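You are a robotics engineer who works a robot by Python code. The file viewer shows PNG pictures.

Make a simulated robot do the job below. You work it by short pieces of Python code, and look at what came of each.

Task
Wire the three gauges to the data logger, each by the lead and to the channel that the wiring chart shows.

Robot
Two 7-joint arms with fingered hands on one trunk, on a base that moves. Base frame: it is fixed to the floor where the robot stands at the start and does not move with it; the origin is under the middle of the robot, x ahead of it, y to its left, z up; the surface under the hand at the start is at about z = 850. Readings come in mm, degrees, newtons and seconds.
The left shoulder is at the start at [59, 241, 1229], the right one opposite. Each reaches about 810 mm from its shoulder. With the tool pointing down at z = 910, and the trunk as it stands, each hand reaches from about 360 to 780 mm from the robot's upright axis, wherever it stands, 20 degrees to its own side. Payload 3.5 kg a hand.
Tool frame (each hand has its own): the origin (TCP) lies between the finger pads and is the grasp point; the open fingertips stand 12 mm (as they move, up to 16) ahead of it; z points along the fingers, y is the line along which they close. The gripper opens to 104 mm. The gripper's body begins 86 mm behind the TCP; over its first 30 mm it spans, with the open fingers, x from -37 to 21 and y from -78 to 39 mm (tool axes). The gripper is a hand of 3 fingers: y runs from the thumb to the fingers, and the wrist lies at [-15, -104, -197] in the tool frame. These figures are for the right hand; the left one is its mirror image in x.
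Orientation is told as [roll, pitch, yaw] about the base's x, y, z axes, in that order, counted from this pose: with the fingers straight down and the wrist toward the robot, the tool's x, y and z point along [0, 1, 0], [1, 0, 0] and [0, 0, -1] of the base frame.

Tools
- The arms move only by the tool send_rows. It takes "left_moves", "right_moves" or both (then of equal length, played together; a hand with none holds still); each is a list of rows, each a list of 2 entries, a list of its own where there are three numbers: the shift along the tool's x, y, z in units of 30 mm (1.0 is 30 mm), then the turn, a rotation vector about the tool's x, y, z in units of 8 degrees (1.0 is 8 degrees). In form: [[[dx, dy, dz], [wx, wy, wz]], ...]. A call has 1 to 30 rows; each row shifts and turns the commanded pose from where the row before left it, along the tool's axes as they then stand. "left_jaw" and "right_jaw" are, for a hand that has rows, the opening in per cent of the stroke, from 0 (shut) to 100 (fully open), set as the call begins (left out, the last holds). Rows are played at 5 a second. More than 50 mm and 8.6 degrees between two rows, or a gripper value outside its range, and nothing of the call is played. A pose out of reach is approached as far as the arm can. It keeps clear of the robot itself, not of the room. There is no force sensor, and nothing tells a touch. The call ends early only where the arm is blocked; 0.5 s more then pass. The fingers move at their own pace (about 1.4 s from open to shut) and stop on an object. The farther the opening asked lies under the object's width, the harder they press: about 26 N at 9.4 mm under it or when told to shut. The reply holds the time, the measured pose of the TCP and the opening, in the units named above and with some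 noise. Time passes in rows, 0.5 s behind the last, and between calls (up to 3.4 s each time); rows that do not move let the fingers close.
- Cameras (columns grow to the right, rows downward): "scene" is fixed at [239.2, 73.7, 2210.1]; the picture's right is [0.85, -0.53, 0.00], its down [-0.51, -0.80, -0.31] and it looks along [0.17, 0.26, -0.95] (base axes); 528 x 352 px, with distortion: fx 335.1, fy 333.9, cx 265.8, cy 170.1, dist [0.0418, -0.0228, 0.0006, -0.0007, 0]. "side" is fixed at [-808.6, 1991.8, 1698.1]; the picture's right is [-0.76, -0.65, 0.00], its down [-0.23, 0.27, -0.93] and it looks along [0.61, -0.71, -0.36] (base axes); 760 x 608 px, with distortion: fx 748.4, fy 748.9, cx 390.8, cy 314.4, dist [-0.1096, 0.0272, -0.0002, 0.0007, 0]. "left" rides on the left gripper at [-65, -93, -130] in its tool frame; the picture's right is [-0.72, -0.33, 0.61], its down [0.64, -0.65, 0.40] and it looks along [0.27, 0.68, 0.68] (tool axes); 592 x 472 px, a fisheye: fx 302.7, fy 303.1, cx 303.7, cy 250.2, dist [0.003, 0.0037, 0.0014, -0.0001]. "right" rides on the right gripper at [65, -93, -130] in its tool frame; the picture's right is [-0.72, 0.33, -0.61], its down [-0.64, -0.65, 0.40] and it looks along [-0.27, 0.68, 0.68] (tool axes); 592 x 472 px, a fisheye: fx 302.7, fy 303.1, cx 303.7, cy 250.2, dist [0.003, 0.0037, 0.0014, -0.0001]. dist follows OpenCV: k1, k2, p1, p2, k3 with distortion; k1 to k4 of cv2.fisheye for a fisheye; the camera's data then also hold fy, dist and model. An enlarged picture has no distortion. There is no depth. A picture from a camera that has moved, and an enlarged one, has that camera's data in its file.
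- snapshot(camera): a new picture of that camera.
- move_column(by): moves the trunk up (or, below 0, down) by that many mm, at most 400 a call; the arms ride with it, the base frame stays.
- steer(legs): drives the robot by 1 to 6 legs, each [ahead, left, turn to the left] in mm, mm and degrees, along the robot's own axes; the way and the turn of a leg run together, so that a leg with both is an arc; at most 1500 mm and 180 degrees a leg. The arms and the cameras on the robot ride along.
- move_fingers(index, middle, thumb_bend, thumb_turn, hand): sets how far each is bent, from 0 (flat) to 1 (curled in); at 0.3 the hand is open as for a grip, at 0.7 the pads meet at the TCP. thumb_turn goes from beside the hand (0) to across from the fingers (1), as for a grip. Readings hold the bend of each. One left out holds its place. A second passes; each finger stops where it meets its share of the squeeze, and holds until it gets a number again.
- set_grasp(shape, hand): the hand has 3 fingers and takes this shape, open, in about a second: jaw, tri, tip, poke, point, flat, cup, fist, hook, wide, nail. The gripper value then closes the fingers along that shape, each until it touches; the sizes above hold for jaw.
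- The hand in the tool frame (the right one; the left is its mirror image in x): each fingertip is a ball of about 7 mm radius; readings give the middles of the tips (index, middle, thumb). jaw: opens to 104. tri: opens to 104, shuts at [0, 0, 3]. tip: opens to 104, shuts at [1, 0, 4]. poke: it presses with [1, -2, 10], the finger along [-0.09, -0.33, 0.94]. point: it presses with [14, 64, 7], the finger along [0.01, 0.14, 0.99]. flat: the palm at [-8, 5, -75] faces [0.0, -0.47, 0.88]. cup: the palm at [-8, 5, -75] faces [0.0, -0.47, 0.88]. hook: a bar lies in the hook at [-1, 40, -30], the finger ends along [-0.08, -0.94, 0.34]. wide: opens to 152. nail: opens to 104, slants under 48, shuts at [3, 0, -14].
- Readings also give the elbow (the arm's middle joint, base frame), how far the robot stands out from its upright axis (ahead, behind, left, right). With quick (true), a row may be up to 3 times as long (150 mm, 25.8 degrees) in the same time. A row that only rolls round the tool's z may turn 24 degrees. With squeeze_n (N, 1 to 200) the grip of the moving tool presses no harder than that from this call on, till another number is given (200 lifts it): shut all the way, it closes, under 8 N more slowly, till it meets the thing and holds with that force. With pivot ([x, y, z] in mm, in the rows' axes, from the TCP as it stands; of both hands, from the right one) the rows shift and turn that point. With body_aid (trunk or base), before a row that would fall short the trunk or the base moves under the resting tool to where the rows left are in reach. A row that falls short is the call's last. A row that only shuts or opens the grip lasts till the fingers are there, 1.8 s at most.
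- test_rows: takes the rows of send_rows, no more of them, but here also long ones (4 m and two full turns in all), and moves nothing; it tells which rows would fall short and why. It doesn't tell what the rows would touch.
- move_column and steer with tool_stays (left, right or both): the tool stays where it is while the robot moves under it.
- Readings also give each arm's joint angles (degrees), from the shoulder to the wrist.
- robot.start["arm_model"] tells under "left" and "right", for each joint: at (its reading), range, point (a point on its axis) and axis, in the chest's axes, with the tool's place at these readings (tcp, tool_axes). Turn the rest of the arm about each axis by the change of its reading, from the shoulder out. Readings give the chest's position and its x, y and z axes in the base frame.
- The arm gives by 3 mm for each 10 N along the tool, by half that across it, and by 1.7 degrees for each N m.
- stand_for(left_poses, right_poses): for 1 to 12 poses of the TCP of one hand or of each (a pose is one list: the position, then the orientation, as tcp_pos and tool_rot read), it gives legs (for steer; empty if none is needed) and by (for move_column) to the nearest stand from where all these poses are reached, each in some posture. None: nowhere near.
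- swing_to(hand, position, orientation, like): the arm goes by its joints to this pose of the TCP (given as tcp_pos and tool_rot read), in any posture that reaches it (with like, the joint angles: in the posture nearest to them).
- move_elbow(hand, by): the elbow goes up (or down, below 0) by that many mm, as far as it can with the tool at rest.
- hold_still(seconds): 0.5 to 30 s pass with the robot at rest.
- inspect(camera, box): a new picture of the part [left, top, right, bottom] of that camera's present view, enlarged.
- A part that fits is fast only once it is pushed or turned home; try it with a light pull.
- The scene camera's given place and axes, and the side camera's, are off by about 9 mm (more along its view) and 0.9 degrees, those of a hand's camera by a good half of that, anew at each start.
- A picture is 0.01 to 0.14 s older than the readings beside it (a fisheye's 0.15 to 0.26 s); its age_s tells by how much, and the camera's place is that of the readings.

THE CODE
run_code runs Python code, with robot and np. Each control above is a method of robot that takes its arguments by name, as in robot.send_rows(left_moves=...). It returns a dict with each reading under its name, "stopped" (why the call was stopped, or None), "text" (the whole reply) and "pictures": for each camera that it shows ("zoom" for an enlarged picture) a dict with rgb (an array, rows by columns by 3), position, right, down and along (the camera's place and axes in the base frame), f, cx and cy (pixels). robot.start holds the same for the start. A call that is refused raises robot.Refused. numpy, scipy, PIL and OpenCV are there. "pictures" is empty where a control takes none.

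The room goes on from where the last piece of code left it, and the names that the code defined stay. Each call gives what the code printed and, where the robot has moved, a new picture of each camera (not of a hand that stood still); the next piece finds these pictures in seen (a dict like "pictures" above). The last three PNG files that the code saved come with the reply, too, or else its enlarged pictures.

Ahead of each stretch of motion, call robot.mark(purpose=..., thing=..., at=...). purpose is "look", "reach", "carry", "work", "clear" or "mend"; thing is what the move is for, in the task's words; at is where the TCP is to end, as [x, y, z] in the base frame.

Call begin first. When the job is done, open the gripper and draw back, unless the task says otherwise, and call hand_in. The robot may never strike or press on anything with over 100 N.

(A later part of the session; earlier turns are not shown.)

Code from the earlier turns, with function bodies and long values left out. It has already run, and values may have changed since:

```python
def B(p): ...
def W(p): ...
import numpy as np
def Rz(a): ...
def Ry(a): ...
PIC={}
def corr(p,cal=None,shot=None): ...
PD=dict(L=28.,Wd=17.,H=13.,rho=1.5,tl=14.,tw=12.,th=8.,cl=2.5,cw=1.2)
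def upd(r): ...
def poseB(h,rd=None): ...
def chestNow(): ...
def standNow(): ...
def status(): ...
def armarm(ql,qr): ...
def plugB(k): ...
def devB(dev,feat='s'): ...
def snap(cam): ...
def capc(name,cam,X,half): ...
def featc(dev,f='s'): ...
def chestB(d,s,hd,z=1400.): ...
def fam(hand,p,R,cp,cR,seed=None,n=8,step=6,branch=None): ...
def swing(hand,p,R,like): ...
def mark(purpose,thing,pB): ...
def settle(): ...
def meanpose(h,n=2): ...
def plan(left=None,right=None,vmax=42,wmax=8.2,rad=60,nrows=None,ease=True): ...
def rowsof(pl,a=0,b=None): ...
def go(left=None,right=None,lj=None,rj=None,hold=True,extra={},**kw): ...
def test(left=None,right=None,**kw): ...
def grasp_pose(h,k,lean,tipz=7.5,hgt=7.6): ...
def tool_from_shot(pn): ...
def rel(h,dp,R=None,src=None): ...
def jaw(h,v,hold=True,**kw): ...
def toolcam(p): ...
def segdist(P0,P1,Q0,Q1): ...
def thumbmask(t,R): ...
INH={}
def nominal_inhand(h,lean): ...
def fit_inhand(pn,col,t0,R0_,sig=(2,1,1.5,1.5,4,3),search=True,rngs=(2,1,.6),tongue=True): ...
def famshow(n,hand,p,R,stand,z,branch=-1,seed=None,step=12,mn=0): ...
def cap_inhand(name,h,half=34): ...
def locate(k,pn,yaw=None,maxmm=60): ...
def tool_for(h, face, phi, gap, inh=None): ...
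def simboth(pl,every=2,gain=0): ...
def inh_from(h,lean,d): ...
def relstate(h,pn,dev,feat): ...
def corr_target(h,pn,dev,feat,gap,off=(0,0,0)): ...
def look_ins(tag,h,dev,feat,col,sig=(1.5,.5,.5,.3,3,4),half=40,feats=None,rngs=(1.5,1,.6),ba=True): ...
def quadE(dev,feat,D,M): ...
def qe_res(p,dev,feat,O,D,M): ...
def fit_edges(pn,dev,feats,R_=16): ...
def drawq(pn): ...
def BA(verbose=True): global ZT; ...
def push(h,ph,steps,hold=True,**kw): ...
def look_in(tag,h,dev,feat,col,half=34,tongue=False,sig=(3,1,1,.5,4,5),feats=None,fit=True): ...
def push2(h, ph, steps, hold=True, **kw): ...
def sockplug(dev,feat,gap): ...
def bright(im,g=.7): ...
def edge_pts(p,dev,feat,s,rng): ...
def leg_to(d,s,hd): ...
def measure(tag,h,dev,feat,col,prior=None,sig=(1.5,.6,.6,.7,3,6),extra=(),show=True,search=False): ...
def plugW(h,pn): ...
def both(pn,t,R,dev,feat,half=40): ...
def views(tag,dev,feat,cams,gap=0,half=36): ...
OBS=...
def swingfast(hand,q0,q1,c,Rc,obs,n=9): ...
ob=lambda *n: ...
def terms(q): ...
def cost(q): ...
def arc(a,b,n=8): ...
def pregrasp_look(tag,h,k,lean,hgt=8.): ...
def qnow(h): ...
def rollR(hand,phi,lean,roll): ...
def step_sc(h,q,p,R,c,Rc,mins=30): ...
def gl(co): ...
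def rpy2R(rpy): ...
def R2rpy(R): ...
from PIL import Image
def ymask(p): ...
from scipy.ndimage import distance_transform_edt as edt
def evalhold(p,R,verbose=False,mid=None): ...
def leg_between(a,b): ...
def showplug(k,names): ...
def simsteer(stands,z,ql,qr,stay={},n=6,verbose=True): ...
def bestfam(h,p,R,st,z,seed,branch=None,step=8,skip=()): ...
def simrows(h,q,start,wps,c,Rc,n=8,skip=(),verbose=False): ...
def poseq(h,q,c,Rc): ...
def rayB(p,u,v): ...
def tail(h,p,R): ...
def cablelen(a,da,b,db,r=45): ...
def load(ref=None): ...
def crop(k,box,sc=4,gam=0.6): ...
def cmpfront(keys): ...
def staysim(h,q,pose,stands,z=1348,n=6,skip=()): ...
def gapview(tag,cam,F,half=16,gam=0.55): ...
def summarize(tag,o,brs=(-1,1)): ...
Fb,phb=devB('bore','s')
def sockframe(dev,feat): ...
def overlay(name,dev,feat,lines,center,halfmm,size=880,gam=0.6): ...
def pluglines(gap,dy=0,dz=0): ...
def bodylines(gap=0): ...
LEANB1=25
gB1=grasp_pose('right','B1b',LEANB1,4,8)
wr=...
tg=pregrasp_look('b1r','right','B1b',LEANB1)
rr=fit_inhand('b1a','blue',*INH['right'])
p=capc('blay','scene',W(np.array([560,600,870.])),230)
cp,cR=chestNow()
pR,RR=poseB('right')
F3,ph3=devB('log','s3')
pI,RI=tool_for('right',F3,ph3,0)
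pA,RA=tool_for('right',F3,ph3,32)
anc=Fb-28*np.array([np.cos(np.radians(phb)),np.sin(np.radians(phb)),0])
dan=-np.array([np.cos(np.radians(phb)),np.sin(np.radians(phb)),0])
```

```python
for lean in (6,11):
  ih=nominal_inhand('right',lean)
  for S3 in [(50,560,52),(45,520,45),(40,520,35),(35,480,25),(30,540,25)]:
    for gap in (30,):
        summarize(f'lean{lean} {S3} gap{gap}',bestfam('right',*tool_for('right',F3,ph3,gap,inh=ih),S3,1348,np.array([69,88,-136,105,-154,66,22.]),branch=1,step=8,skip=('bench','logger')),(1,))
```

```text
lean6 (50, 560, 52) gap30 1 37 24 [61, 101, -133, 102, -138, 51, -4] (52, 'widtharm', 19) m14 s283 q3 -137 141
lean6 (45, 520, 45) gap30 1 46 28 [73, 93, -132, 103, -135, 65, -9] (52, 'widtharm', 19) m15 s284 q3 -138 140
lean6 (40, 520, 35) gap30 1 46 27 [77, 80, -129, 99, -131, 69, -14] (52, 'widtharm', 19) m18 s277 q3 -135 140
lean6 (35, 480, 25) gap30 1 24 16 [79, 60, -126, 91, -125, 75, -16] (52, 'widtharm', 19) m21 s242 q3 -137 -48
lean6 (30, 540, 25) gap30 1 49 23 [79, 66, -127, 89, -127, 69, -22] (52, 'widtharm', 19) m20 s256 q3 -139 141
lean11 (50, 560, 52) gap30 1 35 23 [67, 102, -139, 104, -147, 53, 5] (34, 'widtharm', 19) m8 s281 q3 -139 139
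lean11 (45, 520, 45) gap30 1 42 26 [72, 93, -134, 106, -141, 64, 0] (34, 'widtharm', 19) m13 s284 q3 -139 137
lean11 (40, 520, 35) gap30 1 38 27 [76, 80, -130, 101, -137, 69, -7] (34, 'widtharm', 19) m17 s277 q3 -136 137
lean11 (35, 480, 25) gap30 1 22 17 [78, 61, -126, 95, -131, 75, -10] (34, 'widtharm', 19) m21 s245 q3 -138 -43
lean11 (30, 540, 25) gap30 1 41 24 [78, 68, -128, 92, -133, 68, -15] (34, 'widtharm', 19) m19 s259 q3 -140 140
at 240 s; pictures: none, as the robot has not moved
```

```python
phB=plugB('B1b')[1]
mark('carry','blue lead to channel 3',pR+np.array([-60,5,0]))
push2('right',phB,[(-8,-1,0.1,0,1.5),(-14,-4,0.1,0,3.5),(-15,-5,0.1,0,4),(-13,-5,0,0,4),(-9,-3,0,0,3),(-4,-1,0,0,1.5)])
status(); print(load())
_=cap_inhand('b1b','right')
t_,R_=inh_from('right',8,[-1.0,1.0,-1.2,1,1.5,1.5])
rr=fit_inhand('b1b','blue',t_,R_,sig=(2,1,1.5,1.5,6,5)); rr=fit_inhand('b1b','blue',rr[0],rr[1],search=False)
Image.fromarray(rr[2]).save('fit.png')
p=capc('b1b_si','side',W(poseB('right')[0]),55)
```

```text
moved [-64.3 -18.    2. ] tips [[1.3, 10.9, 4.0], [-8.3, -2.5, -58.2], [0.6, -12.9, 2.8]] w 10.5 chest [-312.8, 798.9, 1348.3]
t 242.2 stopped None stand [ 50.6 845.5  51.7] chest [-312.8, 798.9, 1348.3] tilt 0.5
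left [ 113.9 1464.3 1223.8] [-16.8 -25.2  66. ] w 29.7 q [ 106.   79. -106.  123.   34.  -47.   85.] elbow [-292.6 1263.4 1362.8] clear (458, 'bench', 23) tips [[0.4, 21.4, 3.7], [9.0, -4.3, -47.8], [0.5, -22.4, 2.7]]
right [690.2 727.7 864.3] [   7.6    0.  -111.2] w 10.5 q [  56.   59.  -96.   60. -103.   84.   -6.] elbow [ 542.2  686.4 1237.5] clear (38, 'wall', 24) tips [[1.3, 10.9, 4.0], [-8.3, -2.5, -58.2], [0.6, -12.9, 2.8]]
[-41.9  -0.2]
b1b delta(plug axes) xyz [ 0.    0.45 -0.66] roll,pitch(down+),yaw [0.49 3.65 0.19] n 100 med 0.19 t [14.93 -0.96  8.28]
b1b delta(plug axes) xyz [0.   0.01 0.  ] roll,pitch(down+),yaw [ 0.11  0.03 -0.02] n 101 med 0.2 t [14.93 -0.97  8.28]
at 242 s; pictures: scene, right, side, fit.png
```

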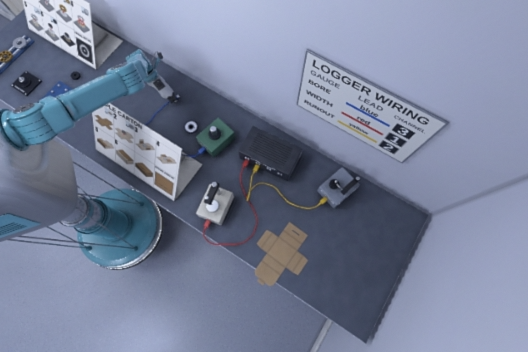

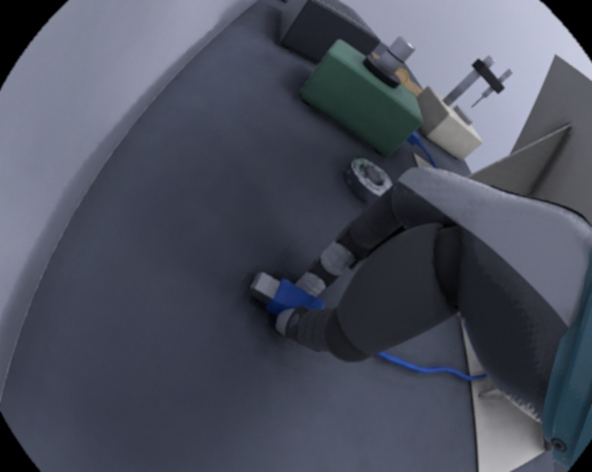

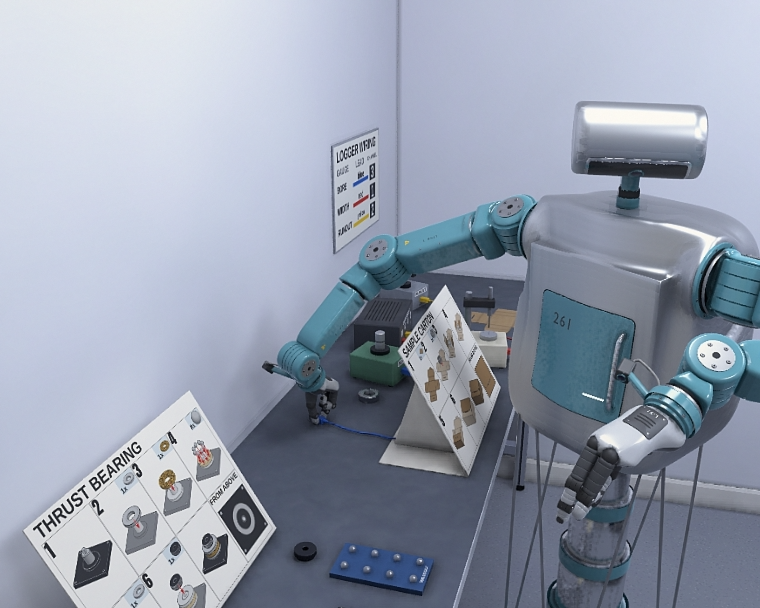

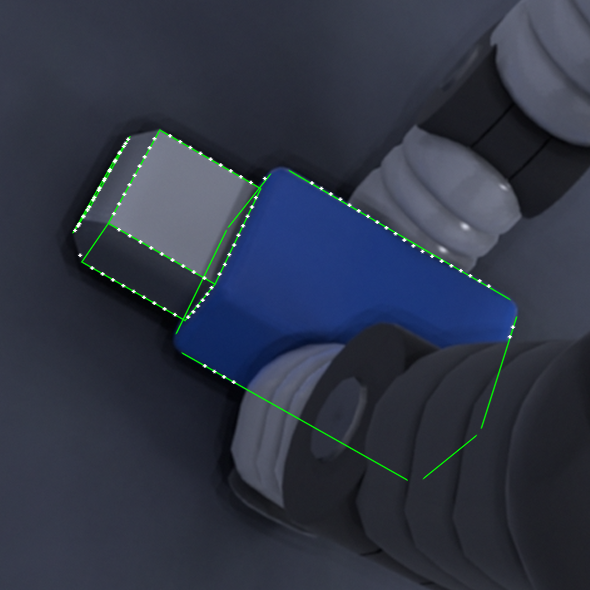

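```python
push2('right',phB,[(-1,0,-1.3,0,0.7),(-1,0,-1.2,0,0.7)])
_=cap_inhand('b1c','right')
t_,R_=inh_from('right',8,[-1.0,1.4,-1.2,1,1.5,1.7])
rr=fit_inhand('b1c','blue',t_,R_,sig=(2,1,1.5,1.5,6,5)); rr=fit_inhand('b1c','blue',rr[0],rr[1],search=False); INH['right']=(rr[0],rr[1])
Image.fromarray(rr[2]).save('fit.png')
cp,cR=chestNow(); pR,RR=poseB('right')
pI,RI=tool_for('right',F3,ph3,0); pA,RA=tool_for('right',F3,ph3,30); print(pA,R2rpy(RA))
for top,Rt in [((650,620,1150),rollR('right',-10,12,20)),((650,620,1150),rollR('right',-15,10,30))]:
    top=np.array(top,float)
    Q,*_=simrows('right',qnow('right'),(pR,RR),[(pR+np.array([-5,-5,60]),RR),(top,Rt)],cp,cR,verbose=True,skip=('bench',))
    for S3 in [(45,540,46),(42,540,40),(40,540,34)]:
        c3,Rc3=chestB(*S3,1348); st=poseq('right',Q[-1],c3,Rc3)
        print('   ',S3,np.round(st[0]),round(cablelen(*tail('right',*st),anc,dan)),staysim('right',Q[-1],None,[standNow(),S3])[3],staysim('left',qnow('left'),None,[standNow(),S3])[3],end=' ')
        simrows('right',Q[-1],st,[(pA+np.array([-3,4,80]),RA),(pA,RA),(pI,RI)],c3,Rc3,verbose=True,skip=('bench','logger'))
```

```text
moved [-0.6 -1.1 -2.7] tips [[1.3, 10.9, 4.0], [-8.3, -2.5, -58.2], [0.6, -12.9, 2.8]] w 10.3 chest [-313.0, 798.8, 1348.3]
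b1c delta(plug axes) xyz [ 0.42 -0.22  0.84] roll,pitch(down+),yaw [ 0.2  -1.79  0.37] n 101 med 0.33 t [15.6  -0.68  6.89]
b1c delta(plug axes) xyz [0.03 0.07 0.11] roll,pitch(down+),yaw [-0.01 -0.13  0.07] n 102 med 0.29 t [15.65 -0.75  6.78]
[575.1 174.6 887. ] [  7.6  -1.2 -86.9]
right True [78, 119, -79, 118, -101, 96, -22] mar 19 (37, 'wall', 24) self 240
    (45, 540, 46) [ 621.  257. 1148.] 395 (112, 'wall', 24) (402, 'sign', 24) right True [62, 92, -122, 97, -131, 61, -11] mar 22 (49, 'widtharm', 19) self 264
    (42, 540, 40) [ 585.  198. 1148.] 422 (115, 'wall', 24) (361, 'sign', 24) right True [59, 85, -112, 94, -131, 66, -16] mar 22 (49, 'widtharm', 19) self 267
    (40, 540, 34) [ 544.  143. 1148.] 456 (117, 'wall', 24) (321, 'sign', 24) right True [57, 78, -104, 90, -132, 71, -21] mar 21 (49, 'widtharm', 19) self 269
right True [78, 123, -79, 116, -94, 88, -24] mar 24 (37, 'wall', 24) self 240
    (45, 540, 46) [ 621.  257. 1148.] 394 (112, 'chart', 24) (402, 'sign', 24) right True [61, 92, -120, 97, -131, 61, -11] mar 24 (49, 'widtharm', 19) self 257
    (42, 540, 40) [ 585.  198. 1148.] 421 (116, 'wall', 24) (361, 'sign', 24) right True [57, 85, -110, 94, -131, 66, -16] mar 25 (49, 'widtharm', 19) self 259
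    (40, 540, 34) [ 544.  143. 1148.] 454 (119, 'wall', 24) (321, 'sign', 24) right True [56, 78, -102, 90, -132, 71, -21] mar 26 (49, 'widtharm', 19) self 262
at 243 s; pictures: scene, side, fit.png
```

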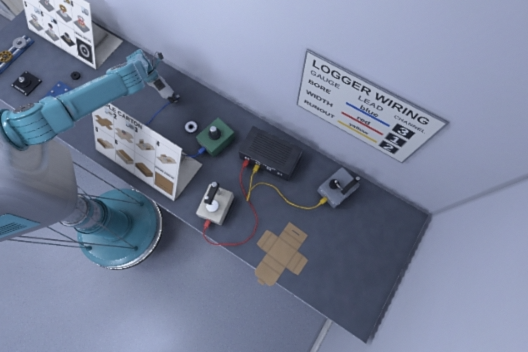

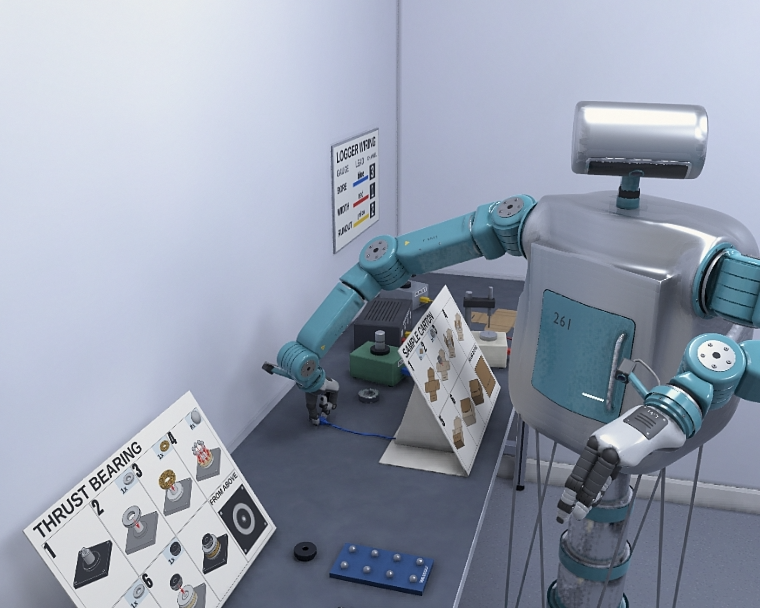

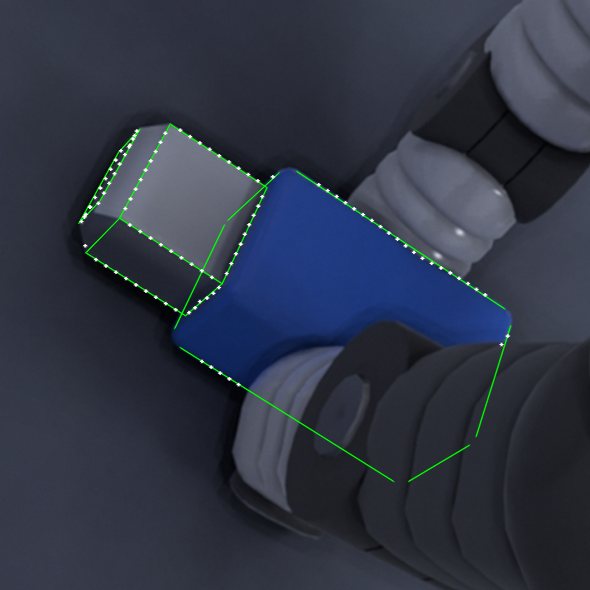

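```python
top=(np.array([645,615,1160.]),rollR('right',-10,12,22))
wr=[(pR+np.array([-4,-5,60]),RR),top]
mark('carry','blue lead to channel 3',top[0])
go(right=wr,vmax=34,rad=50)
status()
p=capc('blift','side',W(np.array([560,580,1010.])),220)
```

```text
t 246.9 stopped None stand [ 50.6 845.5  51.7] chest [-312.6, 799.7, 1351.3] tilt 0.5
left [ 114.2 1464.1 1223.9] [-16.8 -25.2  66. ] w 29.7 q [ 106.   79. -106.  123.   34.  -47.   86.] elbow [-290.5 1267.6 1365.5] clear (457, 'bench', 23) tips [[0.4, 21.4, 3.7], [9.0, -4.3, -47.8], [0.5, -22.4, 2.7]]
right [ 645.4  615.6 1158.5] [  11.3   21.7 -100.7] w 10.0 q [  80.  121.  -78.  119. -100.   97.  -24.] elbow [ 395.5  457.4 1383.7] clear (116, 'wall', 24) tips [[0.7, 11.7, 3.8], [-8.5, -2.2, -59.1], [2.2, -14.1, 3.0]]
at 247 s; pictures: scene, right, side, 710_zoom.png
```

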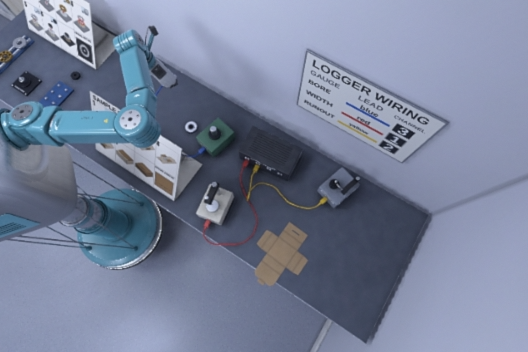

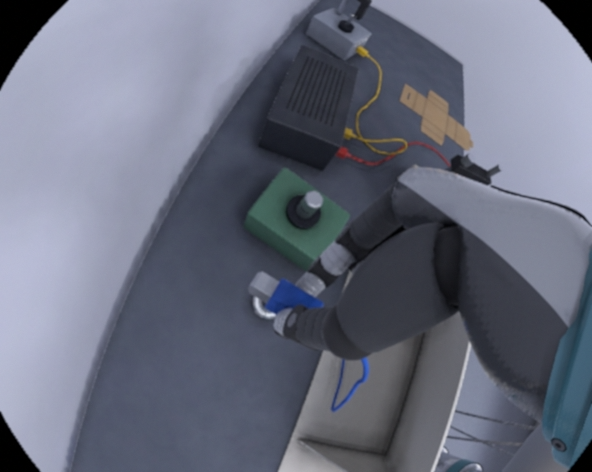

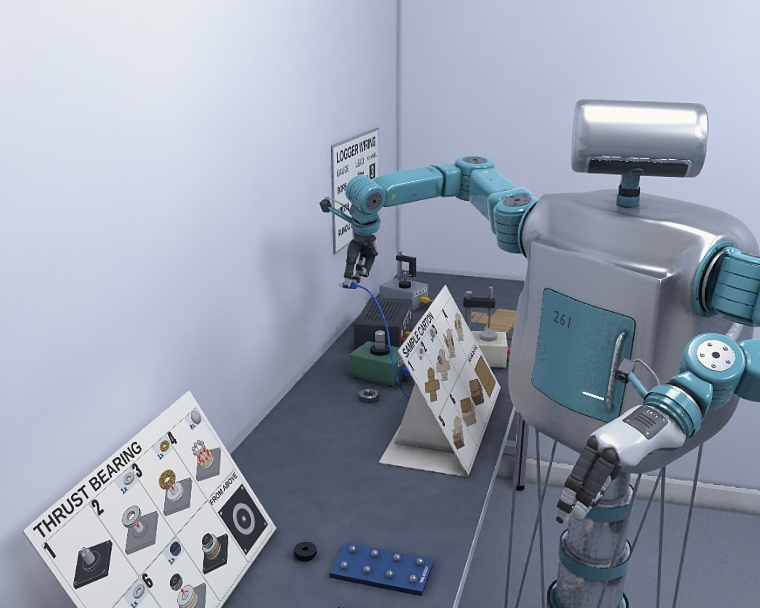

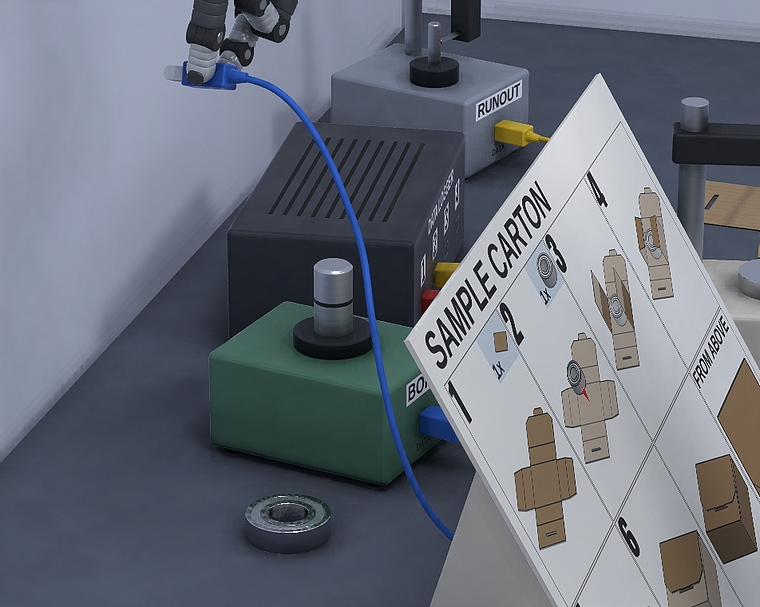

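```python
S3=(42,545,41)
print(np.round(arc(standNow(),S3,5)))
c3,Rc3=chestB(*S3,1351); print(poseq('right',qnow('right'),c3,Rc3)[0])
mark('carry','blue lead to channel 3',poseq('right',qnow('right'),c3,Rc3)[0])
r=robot.steer(legs=[leg_between(standNow(),S3)]); upd(r); print(r['text'][-60:]); status()
p=capc('bmid','side',W(np.array([540,380,1010.])),240)
p=capc('bmid2','scene',W(np.array([540,380,950.])),260)
```

```text
[[ 51. 845.  52.]
 [ 54. 770.  49.]
 [ 53. 695.  46.]
 [ 49. 620.  44.]
 [ 42. 545.  41.]]
[ 584.1  207.6 1158.3]
0.0404], [-0.914, 0.4057, 0.0006], [0.0169, 0.0367, 0.9992]]
t 249.4 stopped None stand [ 38.7 543.9  40.7] chest [-188.2, 524.4, 1351.4] tilt 1.0
left [ 222.1 1140.5 1223.9] [-16.8 -25.1  54.9] w 29.7 q [ 106.   79. -106.  123.   34.  -47.   86.] elbow [-211.1 1025.6 1364. ] clear (371, 'sign', 24) tips [[0.4, 21.4, 3.7], [9.0, -4.3, -47.8], [0.5, -22.4, 2.7]]
right [ 582.3  205.6 1159.1] [  11.3   21.6 -111.7] w 10.3 q [  80.  121.  -78.  119. -100.   97.  -24.] elbow [ 307.8   94.3 1385.6] clear (160, 'chart', 24) tips [[0.7, 11.7, 3.8], [-8.5, -2.2, -59.1], [0.7, -14.4, 2.8]]
at 250 s; pictures: scene, right, left, side, 714_zoom.png, 716_zoom.png
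```

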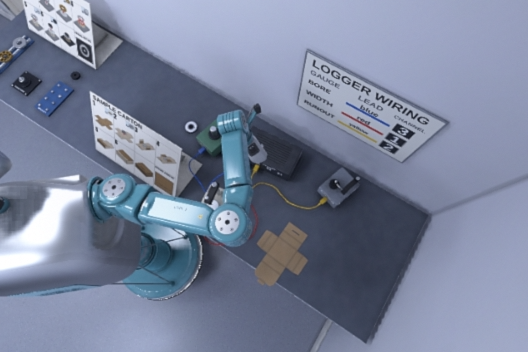

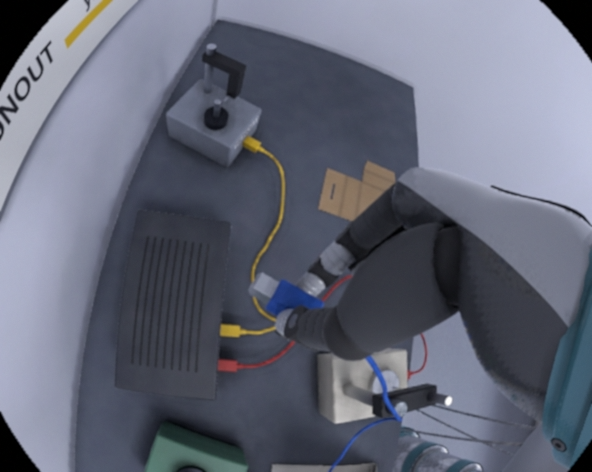

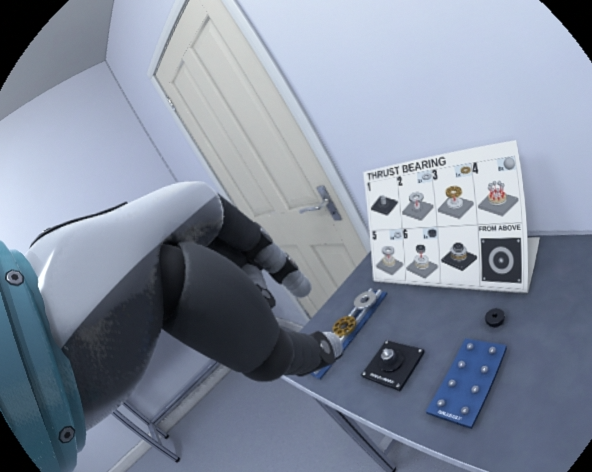

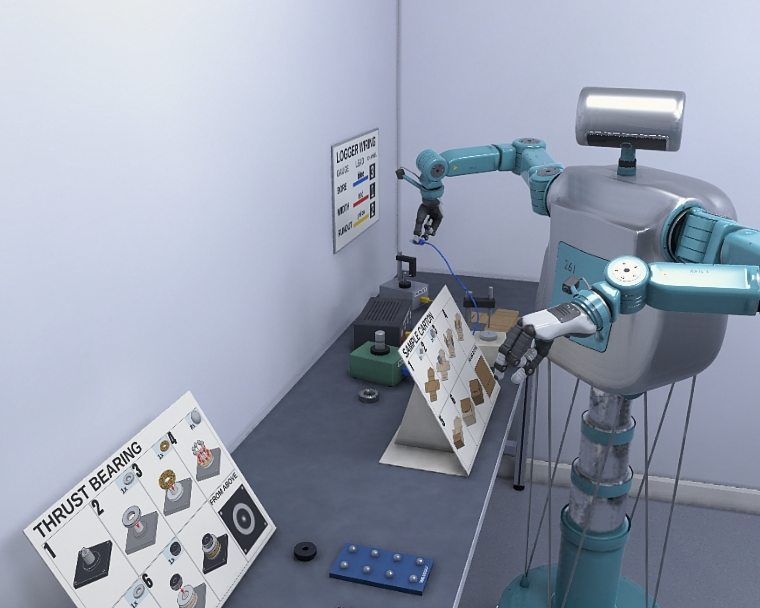

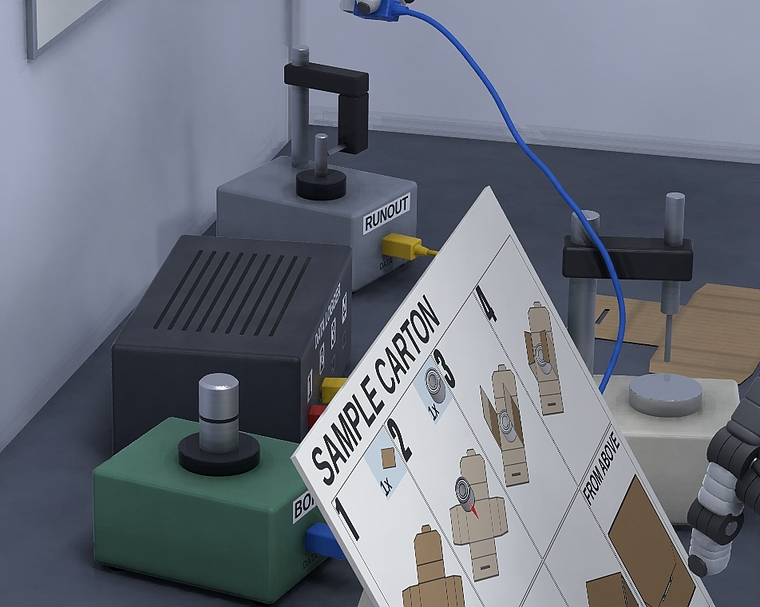

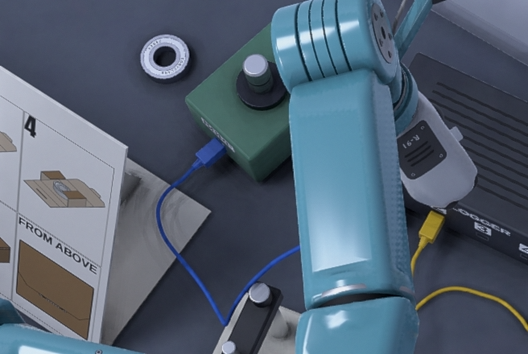

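```python
def bmask(p):
    im=p['rgb'].astype(float); return (im[...,2]>im[...,0]+45)&(im[...,2]>im[...,1]+35)
pa=corr(PIC['bmid']); pb_=corr(PIC['bmid2'])
D=edt(~bmask(PIC['bmid2']))
pr=capc('bmid3','right',W(np.array([450,300,1000.])),150); pr=corr(PIC['bmid3']); D3=edt(~bmask(PIC['bmid3']))
for u_,v_ in [(430,18),(470,60),(500,108),(520,142),(550,175),(580,215),(607,260),(622,305),(620,345),(605,388)]:
    dr=pa['along']+(u_-pa['cx'])/pa['f']*pa['right']+(v_-pa['cy'])/pa['f']*pa['down']
    X=pa['position']+np.linspace(1700,2300,1200)[:,None]*dr
    out=[]
    for pp,DD in ((pb_,D),(pr,D3)):
        Y=X-pp['position']; zz=Y@pp['along']; uu=Y@pp['right']/zz*pp['f']+pp['cx']; vv=Y@pp['down']/zz*pp['f']+pp['cy']
        H_,W_=DD.shape; okk=(uu>0)&(uu<W_-1)&(vv>0)&(vv<H_-1)&(zz>0)&(X[:,2]>850)
        dd=np.where(okk,DD[np.clip(vv.astype(int),0,H_-1),np.clip(uu.astype(int),0,W_-1)],99)
        ii=np.where(dd<=dd.min()+0.1)[0]
        groups=np.split(ii,np.where(np.diff(ii)>5)[0]+1)
        out.append(([np.round(B(X[int(np.median(g))])).tolist() for g in groups],round(float(dd.min()),1)))
    print((u_,v_),out)
```

```text
(430, 18) [([[517.0, 356.0, 1192.0]], 33.6), ([[535.0, 271.0, 1168.0]], 0.0)]
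(470, 60) [([[491.0, 355.0, 1167.0]], 0.0), ([[508.0, 275.0, 1143.0], [515.0, 240.0, 1133.0]], 0.0)]
(500, 108) [([[469.0, 369.0, 1142.0]], 0.0), ([[486.0, 282.0, 1115.0], [491.0, 254.0, 1106.0]], 0.0)]
(520, 142) [([[454.0, 380.0, 1125.0]], 0.0), ([[471.0, 287.0, 1095.0], [476.0, 258.0, 1085.0]], 0.0)]
(550, 175) [([[433.0, 387.0, 1108.0], [451.0, 286.0, 1074.0]], 0.0), ([[451.0, 287.0, 1074.0]], 0.0)]
(580, 215) [([[416.0, 372.0, 1078.0], [428.0, 298.0, 1053.0]], 0.0), ([[428.0, 297.0, 1052.0]], 0.0)]
(607, 260) [([[404.0, 335.0, 1037.0], [408.0, 307.0, 1027.0]], 0.0), ([[409.0, 305.0, 1026.0]], 0.0)]
(622, 305) [([[396.0, 317.0, 1001.0]], 0.0), ([[396.0, 314.0, 1000.0], [399.0, 299.0, 994.0], [402.0, 273.0, 984.0]], 0.0)]
(620, 345) [([[395.0, 321.0, 975.0]], 0.0), ([[395.0, 322.0, 975.0], [407.0, 244.0, 945.0]], 0.0)]
(605, 388) [([[402.0, 332.0, 948.0]], 0.0), ([[401.0, 338.0, 951.0]], 0.0)]
at 250 s; pictures: 719_zoom.png
```

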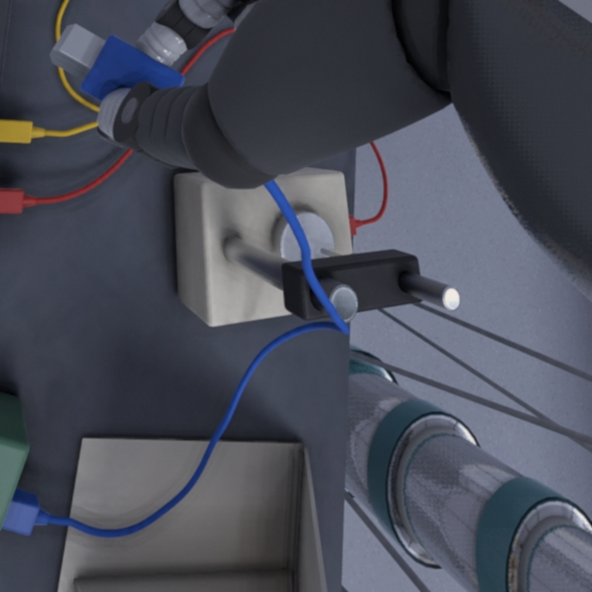

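```python
_=cap_inhand('b1d','right')
rr=fit_inhand('b1d','blue',*INH['right'],sig=(2,1,1.5,1.5,5,6),search=False); rr=fit_inhand('b1d','blue',rr[0],rr[1],search=False); INH['right']=(rr[0],rr[1])
pI,RI=tool_for('right',F3,ph3,0); pA,RA=tool_for('right',F3,ph3,30); print(pA,R2rpy(RA))
print([ (o_[0],o_[1],o_[3]) for o_ in OBS if o_[0]=='logger'])
wr=[(np.array([650,215,1100.]),rollR('right',-18,10,14)),(np.array([632,200,1010.]),rollR('right',-6,8,4))]
simboth(plan(right=wr,vmax=28,rad=50),every=2)
mark('carry','blue lead to channel 3',pA)
go(right=wr,vmax=28,rad=50)
status()
p=capc('bmid4','side',W(np.array([540,330,980.])),200)
p=capc('bmid5','right',W(np.array([480,300,930.])),150)
```

```text
b1d delta(plug axes) xyz [-0.31 -0.41 -2.88] roll,pitch(down+),yaw [ 0.65  8.35 -2.54] n 89 med 0.23 t [14.97 -0.38  9.6 ]
b1d delta(plug axes) xyz [-0.05 -0.25 -0.37] roll,pitch(down+),yaw [ 0.2   0.55 -0.29] n 89 med 0.16 t [14.82 -0.15  9.95]
[574.5 174.5 887.7] [ 16.5  -1.9 -84.3]
[('logger', array([684., 211., 895.]), array([ 66., 115.,  45.]))]
right True
   right 0 [  79.  118.  -79.  117. -101.   96.  -24.] (149, 'chart', 24) self 266 elbow [ 322.  100. 1383.]
   right 2 [  75.  109.  -83.  108. -106.   94.  -26.] (106, 'chart', 24) self 278 elbow [ 369.  119. 1374.]
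   right 4 [  71.  102.  -89.  103. -112.   89.  -28.] (92, 'chart', 24) self 283 elbow [ 397.  136. 1364.]
   right 6 [  67.   99.  -94.  103. -118.   84.  -27.] (102, 'chart', 24) self 284 elbow [ 409.  144. 1357.]
   right 7 [  66.   99.  -95.  102. -119.   83.  -27.] (104, 'chart', 24) self 285 elbow [ 412.  146. 1355.]
armarm [385, 385, 385, 385, 385, 385, 385, 385]
every row is in reach
right fingertips at the last pose, as now bent (base frame): [[491.0, 441.0, 1005.0], [471.0, 444.0, 1067.0], [482.0, 465.0, 1008.0]]
t 252.7 stopped None stand [ 38.6 543.5  40.7] chest [-188.4, 524.9, 1351.4] tilt 1.0
left [ 222.  1141.1 1223.4] [-16.8 -25.   55. ] w 29.7 q [ 106.   79. -106.  123.   34.  -47.   86.] elbow [-211.1 1025.6 1364. ] clear (371, 'sign', 24) tips [[0.4, 21.4, 3.7], [9.0, -4.3, -47.8], [0.5, -22.4, 2.7]]
right [ 631.7  199.8 1010.9] [  8.1   4.1 -96.2] w 9.7 q [  63.   99.  -92.  102. -118.   82.  -27.] elbow [ 411.8  145.6 1359. ] clear (104, 'chart', 24) tips [[0.7, 11.7, 3.8], [-8.3, -1.7, -60.2], [2.4, -13.5, 3.0]]
at 253 s; pictures: scene, right, side, 721_zoom.png, 726_zoom.png, 728_zoom.png
```

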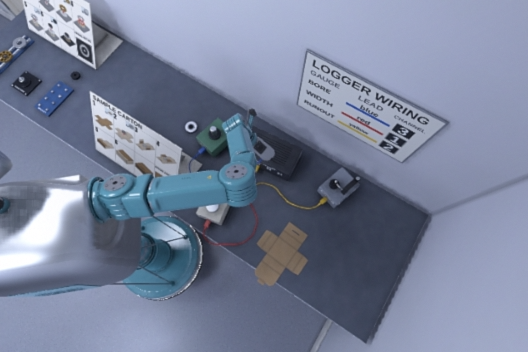

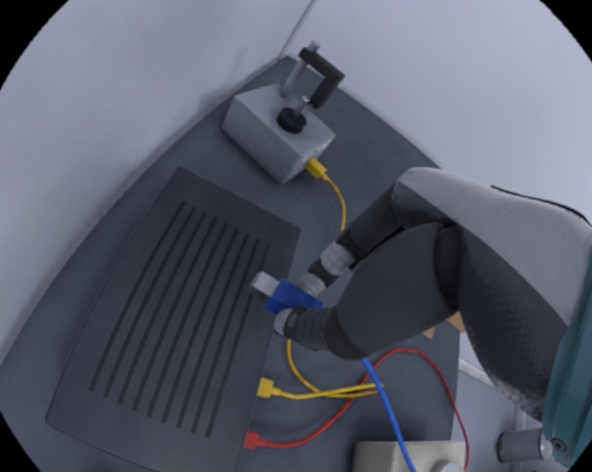

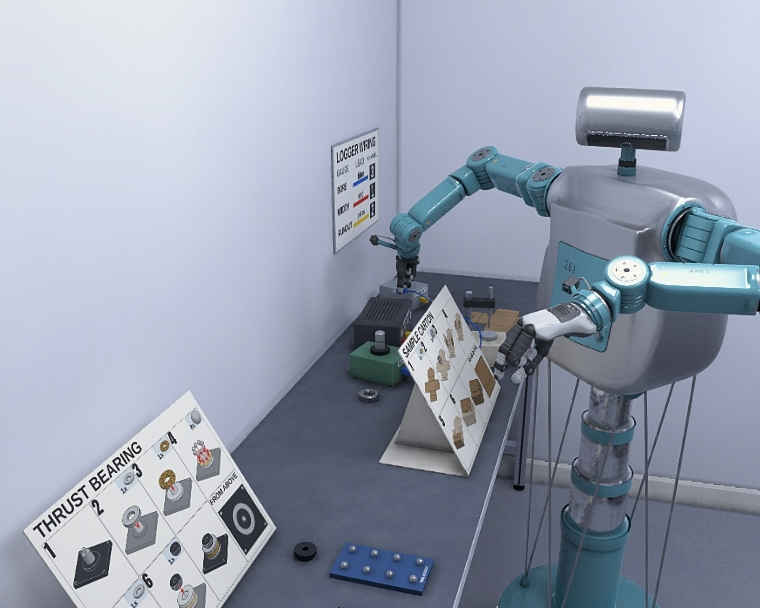

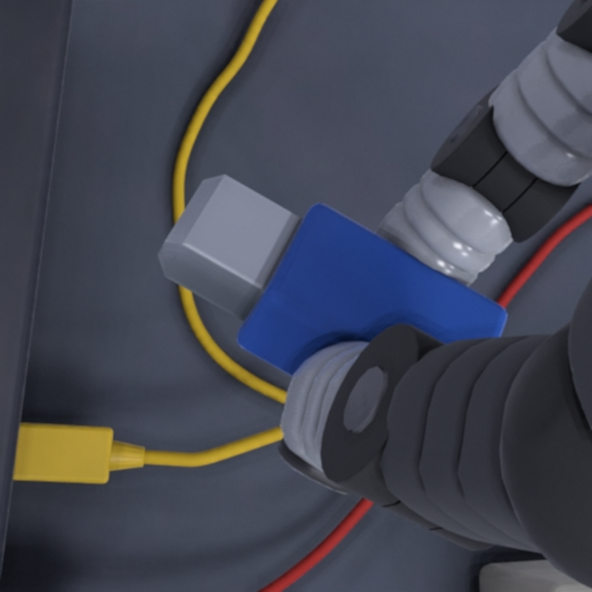

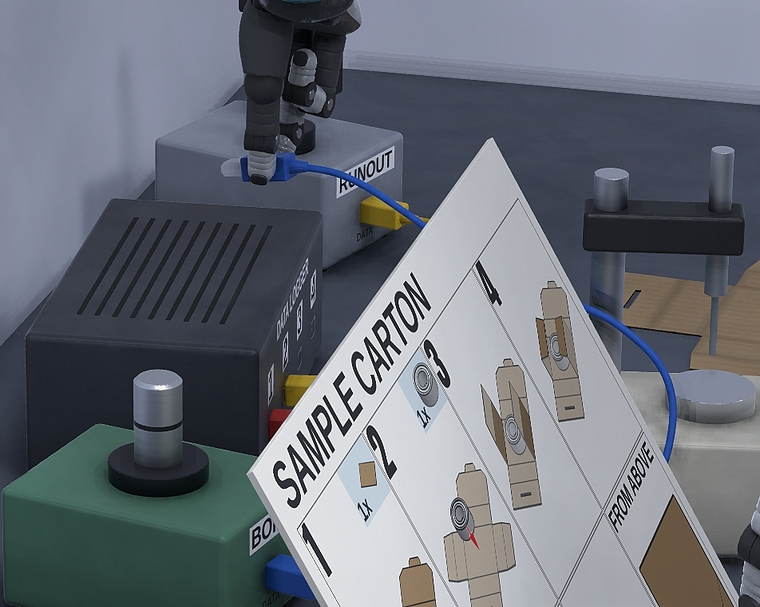

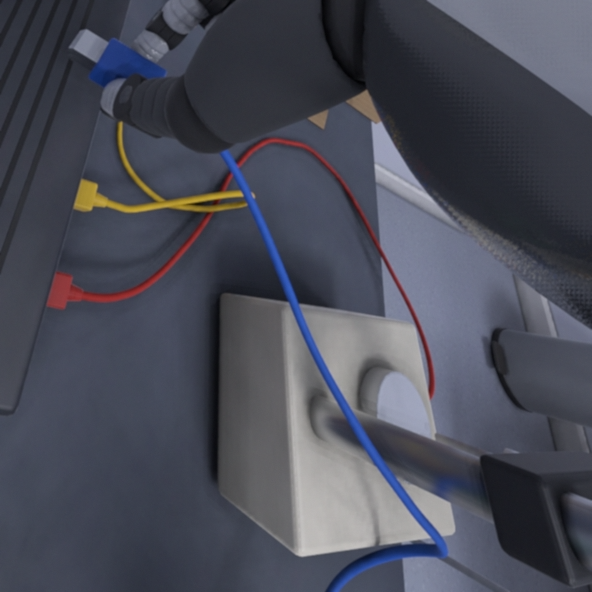

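```python
import inspect as _insp
status()
```

```text
t 252.7 stopped None stand [ 38.6 543.5  40.7] chest [-188.4, 524.9, 1351.4] tilt 1.0
left [ 222.  1141.1 1223.4] [-16.8 -25.   55. ] w 29.7 q [ 106.   79. -106.  123.   34.  -47.   86.] elbow [-211.1 1025.6 1364. ] clear (371, 'sign', 24) tips [[0.4, 21.4, 3.7], [9.0, -4.3, -47.8], [0.5, -22.4, 2.7]]
right [ 631.7  199.8 1010.9] [  8.1   4.1 -96.2] w 9.7 q [  63.   99.  -92.  102. -118.   82.  -27.] elbow [ 411.8  145.6 1359. ] clear (104, 'chart', 24) tips [[0.7, 11.7, 3.8], [-8.3, -1.7, -60.2], [2.4, -13.5, 3.0]]
at 253 s; pictures: none, as the robot has not moved
```

```python
h='right'
cap_inhand('b2a',h); a=fit_inhand('b2a','blue',*INH[h],sig=(2,1,1.5,1.5,5,4),search=False)
print(INH[h]); print(a[0],a[1])
INH[h]=a[:2]
F3,ph3=devB('log','s3'); print(F3,ph3)
for g in (30,20,10,0):
    p,R=tool_for(h,F3,ph3,g); print(g,p,R.round(3).tolist())
from PIL import Image
s1=robot.snapshot(camera='right')['pictures']['right']['rgb']
s2=robot.snapshot(camera='side')['pictures']['side']['rgb']
s3=robot.snapshot(camera='scene')['pictures']['scene']['rgb']
Image.fromarray(bright(a[2],.8)).save('a.png')
Image.fromarray(s1).resize((1184,944)).save('b.png')
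Image.fromarray(s2).resize((1216,973)).save('c.png')
```

```text
b2a delta(plug axes) xyz [ 0.29 -0.3   0.17] roll,pitch(down+),yaw [ 0.6  -0.2  -1.84] n 85 med 0.26 t [15.14  0.16  9.87]
(array([14.8, -0.1,  9.9]), array([[ 1. ,  0. ,  0.3],
       [ 0. , -1. ,  0. ],
       [ 0.3, -0. , -1. ]]))
[15.1  0.2  9.9] [[ 1.   0.1  0.3]
 [ 0.  -1.   0. ]
 [ 0.3 -0.  -1. ]]
[621.3 178.9 882.4] 5.222853579752382
30 [574.2 174.3 887.6] [[0.95, 0.131, 0.284], [0.139, -0.99, -0.005], [0.28, 0.044, -0.959]]
20 [584.2 175.2 887.6] [[0.95, 0.131, 0.284], [0.139, -0.99, -0.005], [0.28, 0.044, -0.959]]
10 [594.1 176.1 887.6] [[0.95, 0.131, 0.284], [0.139, -0.99, -0.005], [0.28, 0.044, -0.959]]
0 [604.1 177.  887.6] [[0.95, 0.131, 0.284], [0.139, -0.99, -0.005], [0.28, 0.044, -0.959]]
at 253 s; pictures: a.png, b.png, c.png
```

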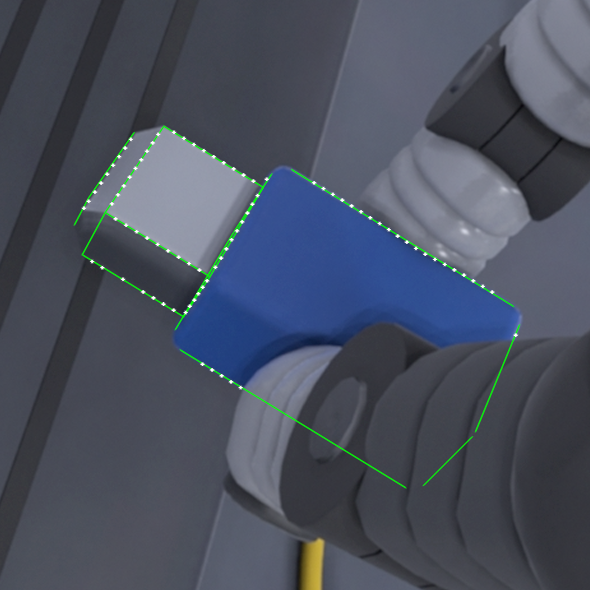

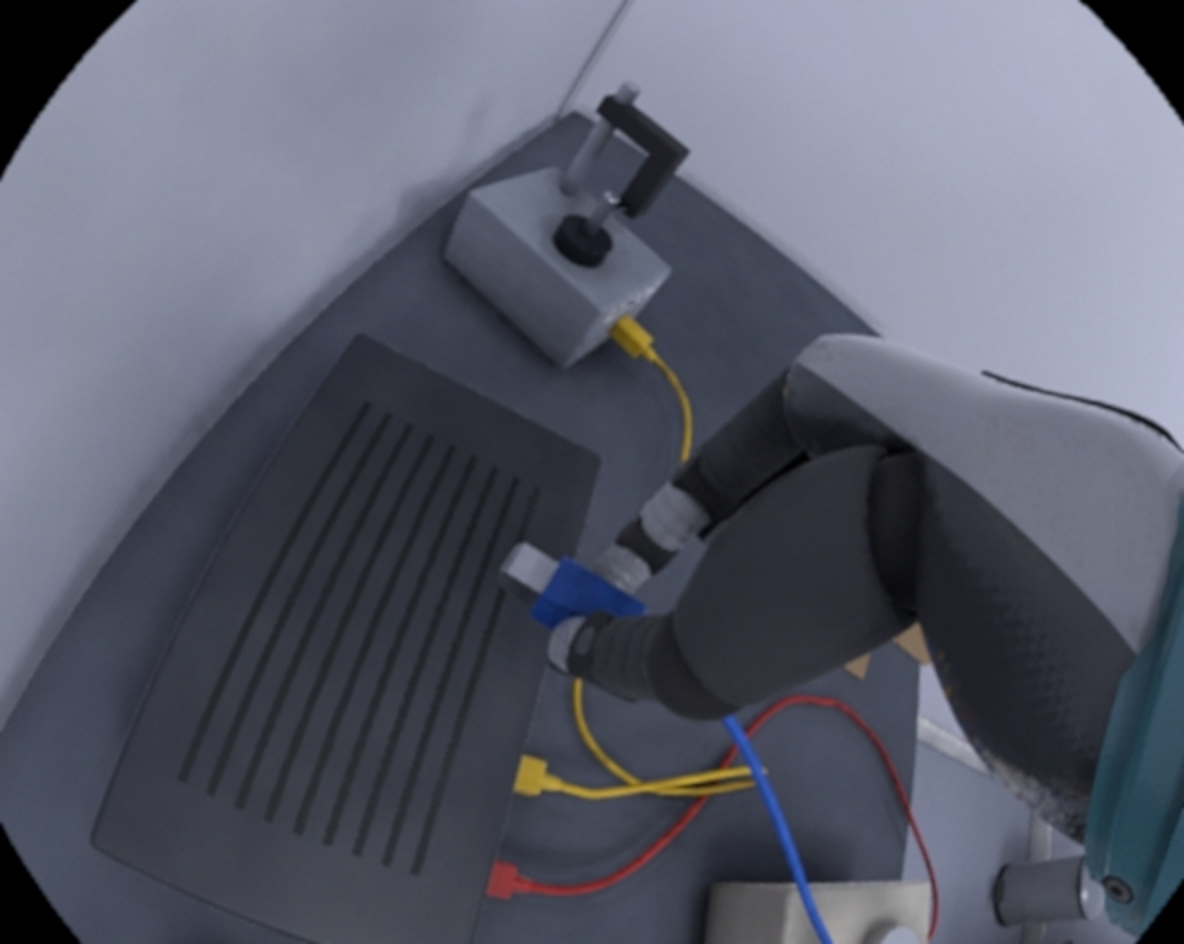

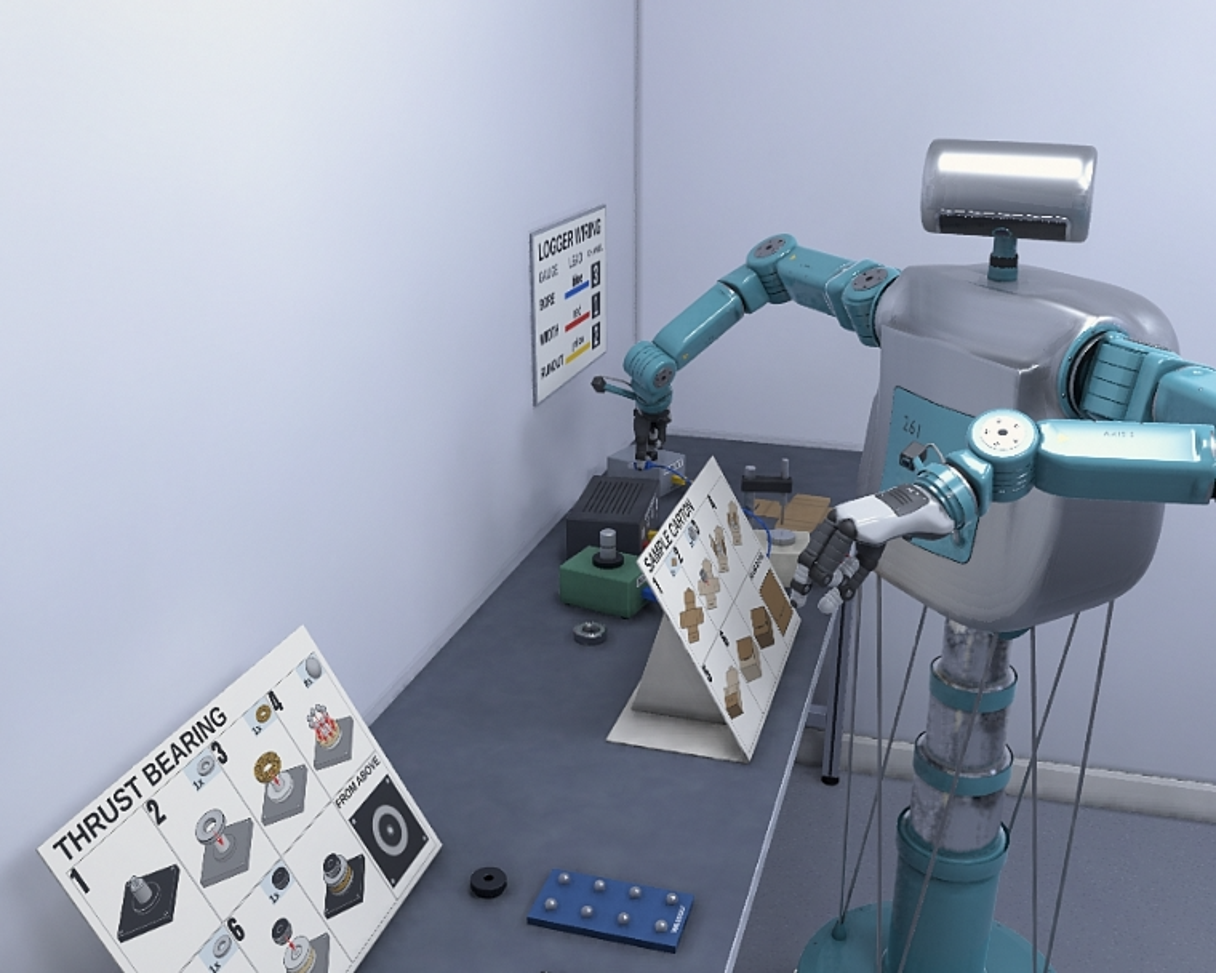

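```python
h='right'
c,Rc=chestB() if callable(chestB) and len(_insp.signature(chestB).parameters)==0 else chestNow()
print(c)
def pose_at(gap,dz,nose=0):
    t,R=INH[h]; Rp=Rz(ph3)@Ry(nose); Rt=Rp@R.T
    # keep the tongue's tip on the socket's axis
    tip=F3-Rz(ph3)@[gap-PD['tl'],0,0]+[0,0,dz]
    return tip-Rp@[PD['tl'],0,0]-Rt@t,Rt
print(PD)
for nose in (0,3,5):
    wps=[pose_at(40,85,nose+4),pose_at(30,25,nose+1),pose_at(21,0,nose)]
    print(nose,[w[0] for w in wps])
    simrows(h,qnow(h),meanpose(h),wps,c,Rc,skip=('bench','logger'),verbose=True)
    simrows(h,qnow(h),meanpose(h),wps+[pose_at(10,0,0),pose_at(-5,0,0)],c,Rc,skip=('bench','logger'),verbose=True)
print([o for o in OBS if 'width' in o[0].lower() or 'post' in o[0].lower() or 'log' in o[0]])
```

```text
[  54.   555.1 1351.4]
{'L': np.float64(27.819661094569035), 'Wd': np.float64(15.900953892123537), 'H': np.float64(13.700537140735952), 'rho': np.float64(1.37899840190481), 'tl': np.float64(13.247230504097015), 'tw': np.float64(11.917957698507008), 'th': np.float64(7.749848533533168), 'cl': np.float64(2.100229884900638), 'cw': np.float64(1.400059086903259)}
0 [array([564.7, 173.4, 974.7]), array([574.3, 174.3, 913.1]), array([583.2, 175.1, 887.6])]
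right True [50, 88, -112, 103, -149, 65, 3] mar 15 (19, 'widtharm', 19) self 282
right True [51, 87, -111, 98, -146, 64, -2] mar 15 (19, 'widtharm', 19) self 282
3 [array([565.1, 173.5, 976.3]), array([574.7, 174.3, 914.7]), array([583.5, 175.1, 889.2])]
right True [50, 89, -111, 102, -145, 65, -3] mar 19 (29, 'widtharm', 19) self 282
right True [51, 87, -110, 98, -146, 64, -2] mar 16 (29, 'widtharm', 19) self 282
5 [array([565.5, 173.5, 977.3]), array([574.9, 174.4, 915.7]), array([583.8, 175.2, 890.2])]
right True [51, 89, -110, 101, -143, 65, -6] mar 21 (37, 'widtharm', 19) self 282
right True [50, 87, -110, 98, -146, 64, -2] mar 16 (29, 'widtharm', 19) self 282
[('logger', array([684., 211., 895.]), array([[ 1. , -0.1,  0. ],
       [ 0.1,  1. ,  0. ],
       [ 0. ,  0. ,  1. ]]), array([ 66., 115.,  45.])), ('width', array([382., 280., 884.]), array([[ 1. , -0.2,  0. ],
       [ 0.2,  1. ,  0. ],
       [ 0. ,  0. ,  1. ]]), array([62., 50., 34.])), ('widtharm', array([395., 285., 982.]), array([[ 1. , -0.2,  0. ],
       [ 0.2,  1. ,  0. ],
       [ 0. ,  0. ,  1. ]]), array([42., 13., 70.])), ('widthpin', array([ 367.,  280., 1050.]), array([[1., 0., 0.],
       [0., 1., 0.],
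       [0., 0., 1.]]), array([ 6.,  6., 19.]))]
at 253 s; pictures: none, as the robot has not moved
```

```python
h='right'
wps=[pose_at(42,85,8),pose_at(32,25,5),pose_at(22,0,4)]
simrows(h,qnow(h),meanpose(h),wps,c,Rc,skip=('bench','logger'),verbose=True)
mark('carry','blue lead plug to channel 3',wps[-1][0])
go(right=wps,vmax=30,rad=25)
status()
measure('b2b',h,'log','s3','blue',sig=(1.5,.8,.8,1,4,5),extra=[('log','s2')])
```

```text
right True [50, 89, -111, 102, -144, 65, -4] mar 20 (32, 'widtharm', 19) self 282
t 255.1 stopped None stand [ 38.6 543.5  40.7] chest [-189.2, 523.5, 1352.9] tilt 0.9
left [ 222.  1141.1 1223.4] [-16.8 -25.   55. ] w 29.7 q [ 106.   79. -106.  123.   33.  -47.   86.] elbow [-209.8 1026.4 1363.2] clear (370, 'sign', 24) tips [[0.4, 21.4, 3.7], [9.0, -4.3, -47.8], [0.5, -22.4, 2.7]]
right [579.6 175.3 889.9] [ 11.9  -2.2 -82.1] w 11.6 q [  53.   88. -113.  101. -144.   65.   -5.] elbow [ 435.   169.7 1323.9] clear (32, 'widtharm', 19) tips [[2.7, 10.9, 4.6], [-7.9, -1.9, -59.9], [0.3, -13.7, 3.0]]
b2bd shift [14.  8.] 6.0 [('s3', [15.0, 6.0], 38, 0.47), ('l3', [12.8, 9.5], 40, 0.33)]
b2be0 shift [14.  7.] 9.4 [('s2', [13.5, 7.9], 21, 0.31), ('l2', [13.3, 7.8], 40, 0.44)]
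b2b delta(plug axes) xyz [0.06 0.97 0.08] roll,pitch(down+),yaw [0.09 0.81 3.51] n 90 med 0.25 t [15.28 -0.8   9.78]
in socket axes (in,left,up): face [-22.56   0.8    0.76] tip [-9.38  1.65 -0.35] roll,pitch(down+),yaw [0.25 4.82 3.66]
at 255 s; pictures: scene, right, side, a.png
```

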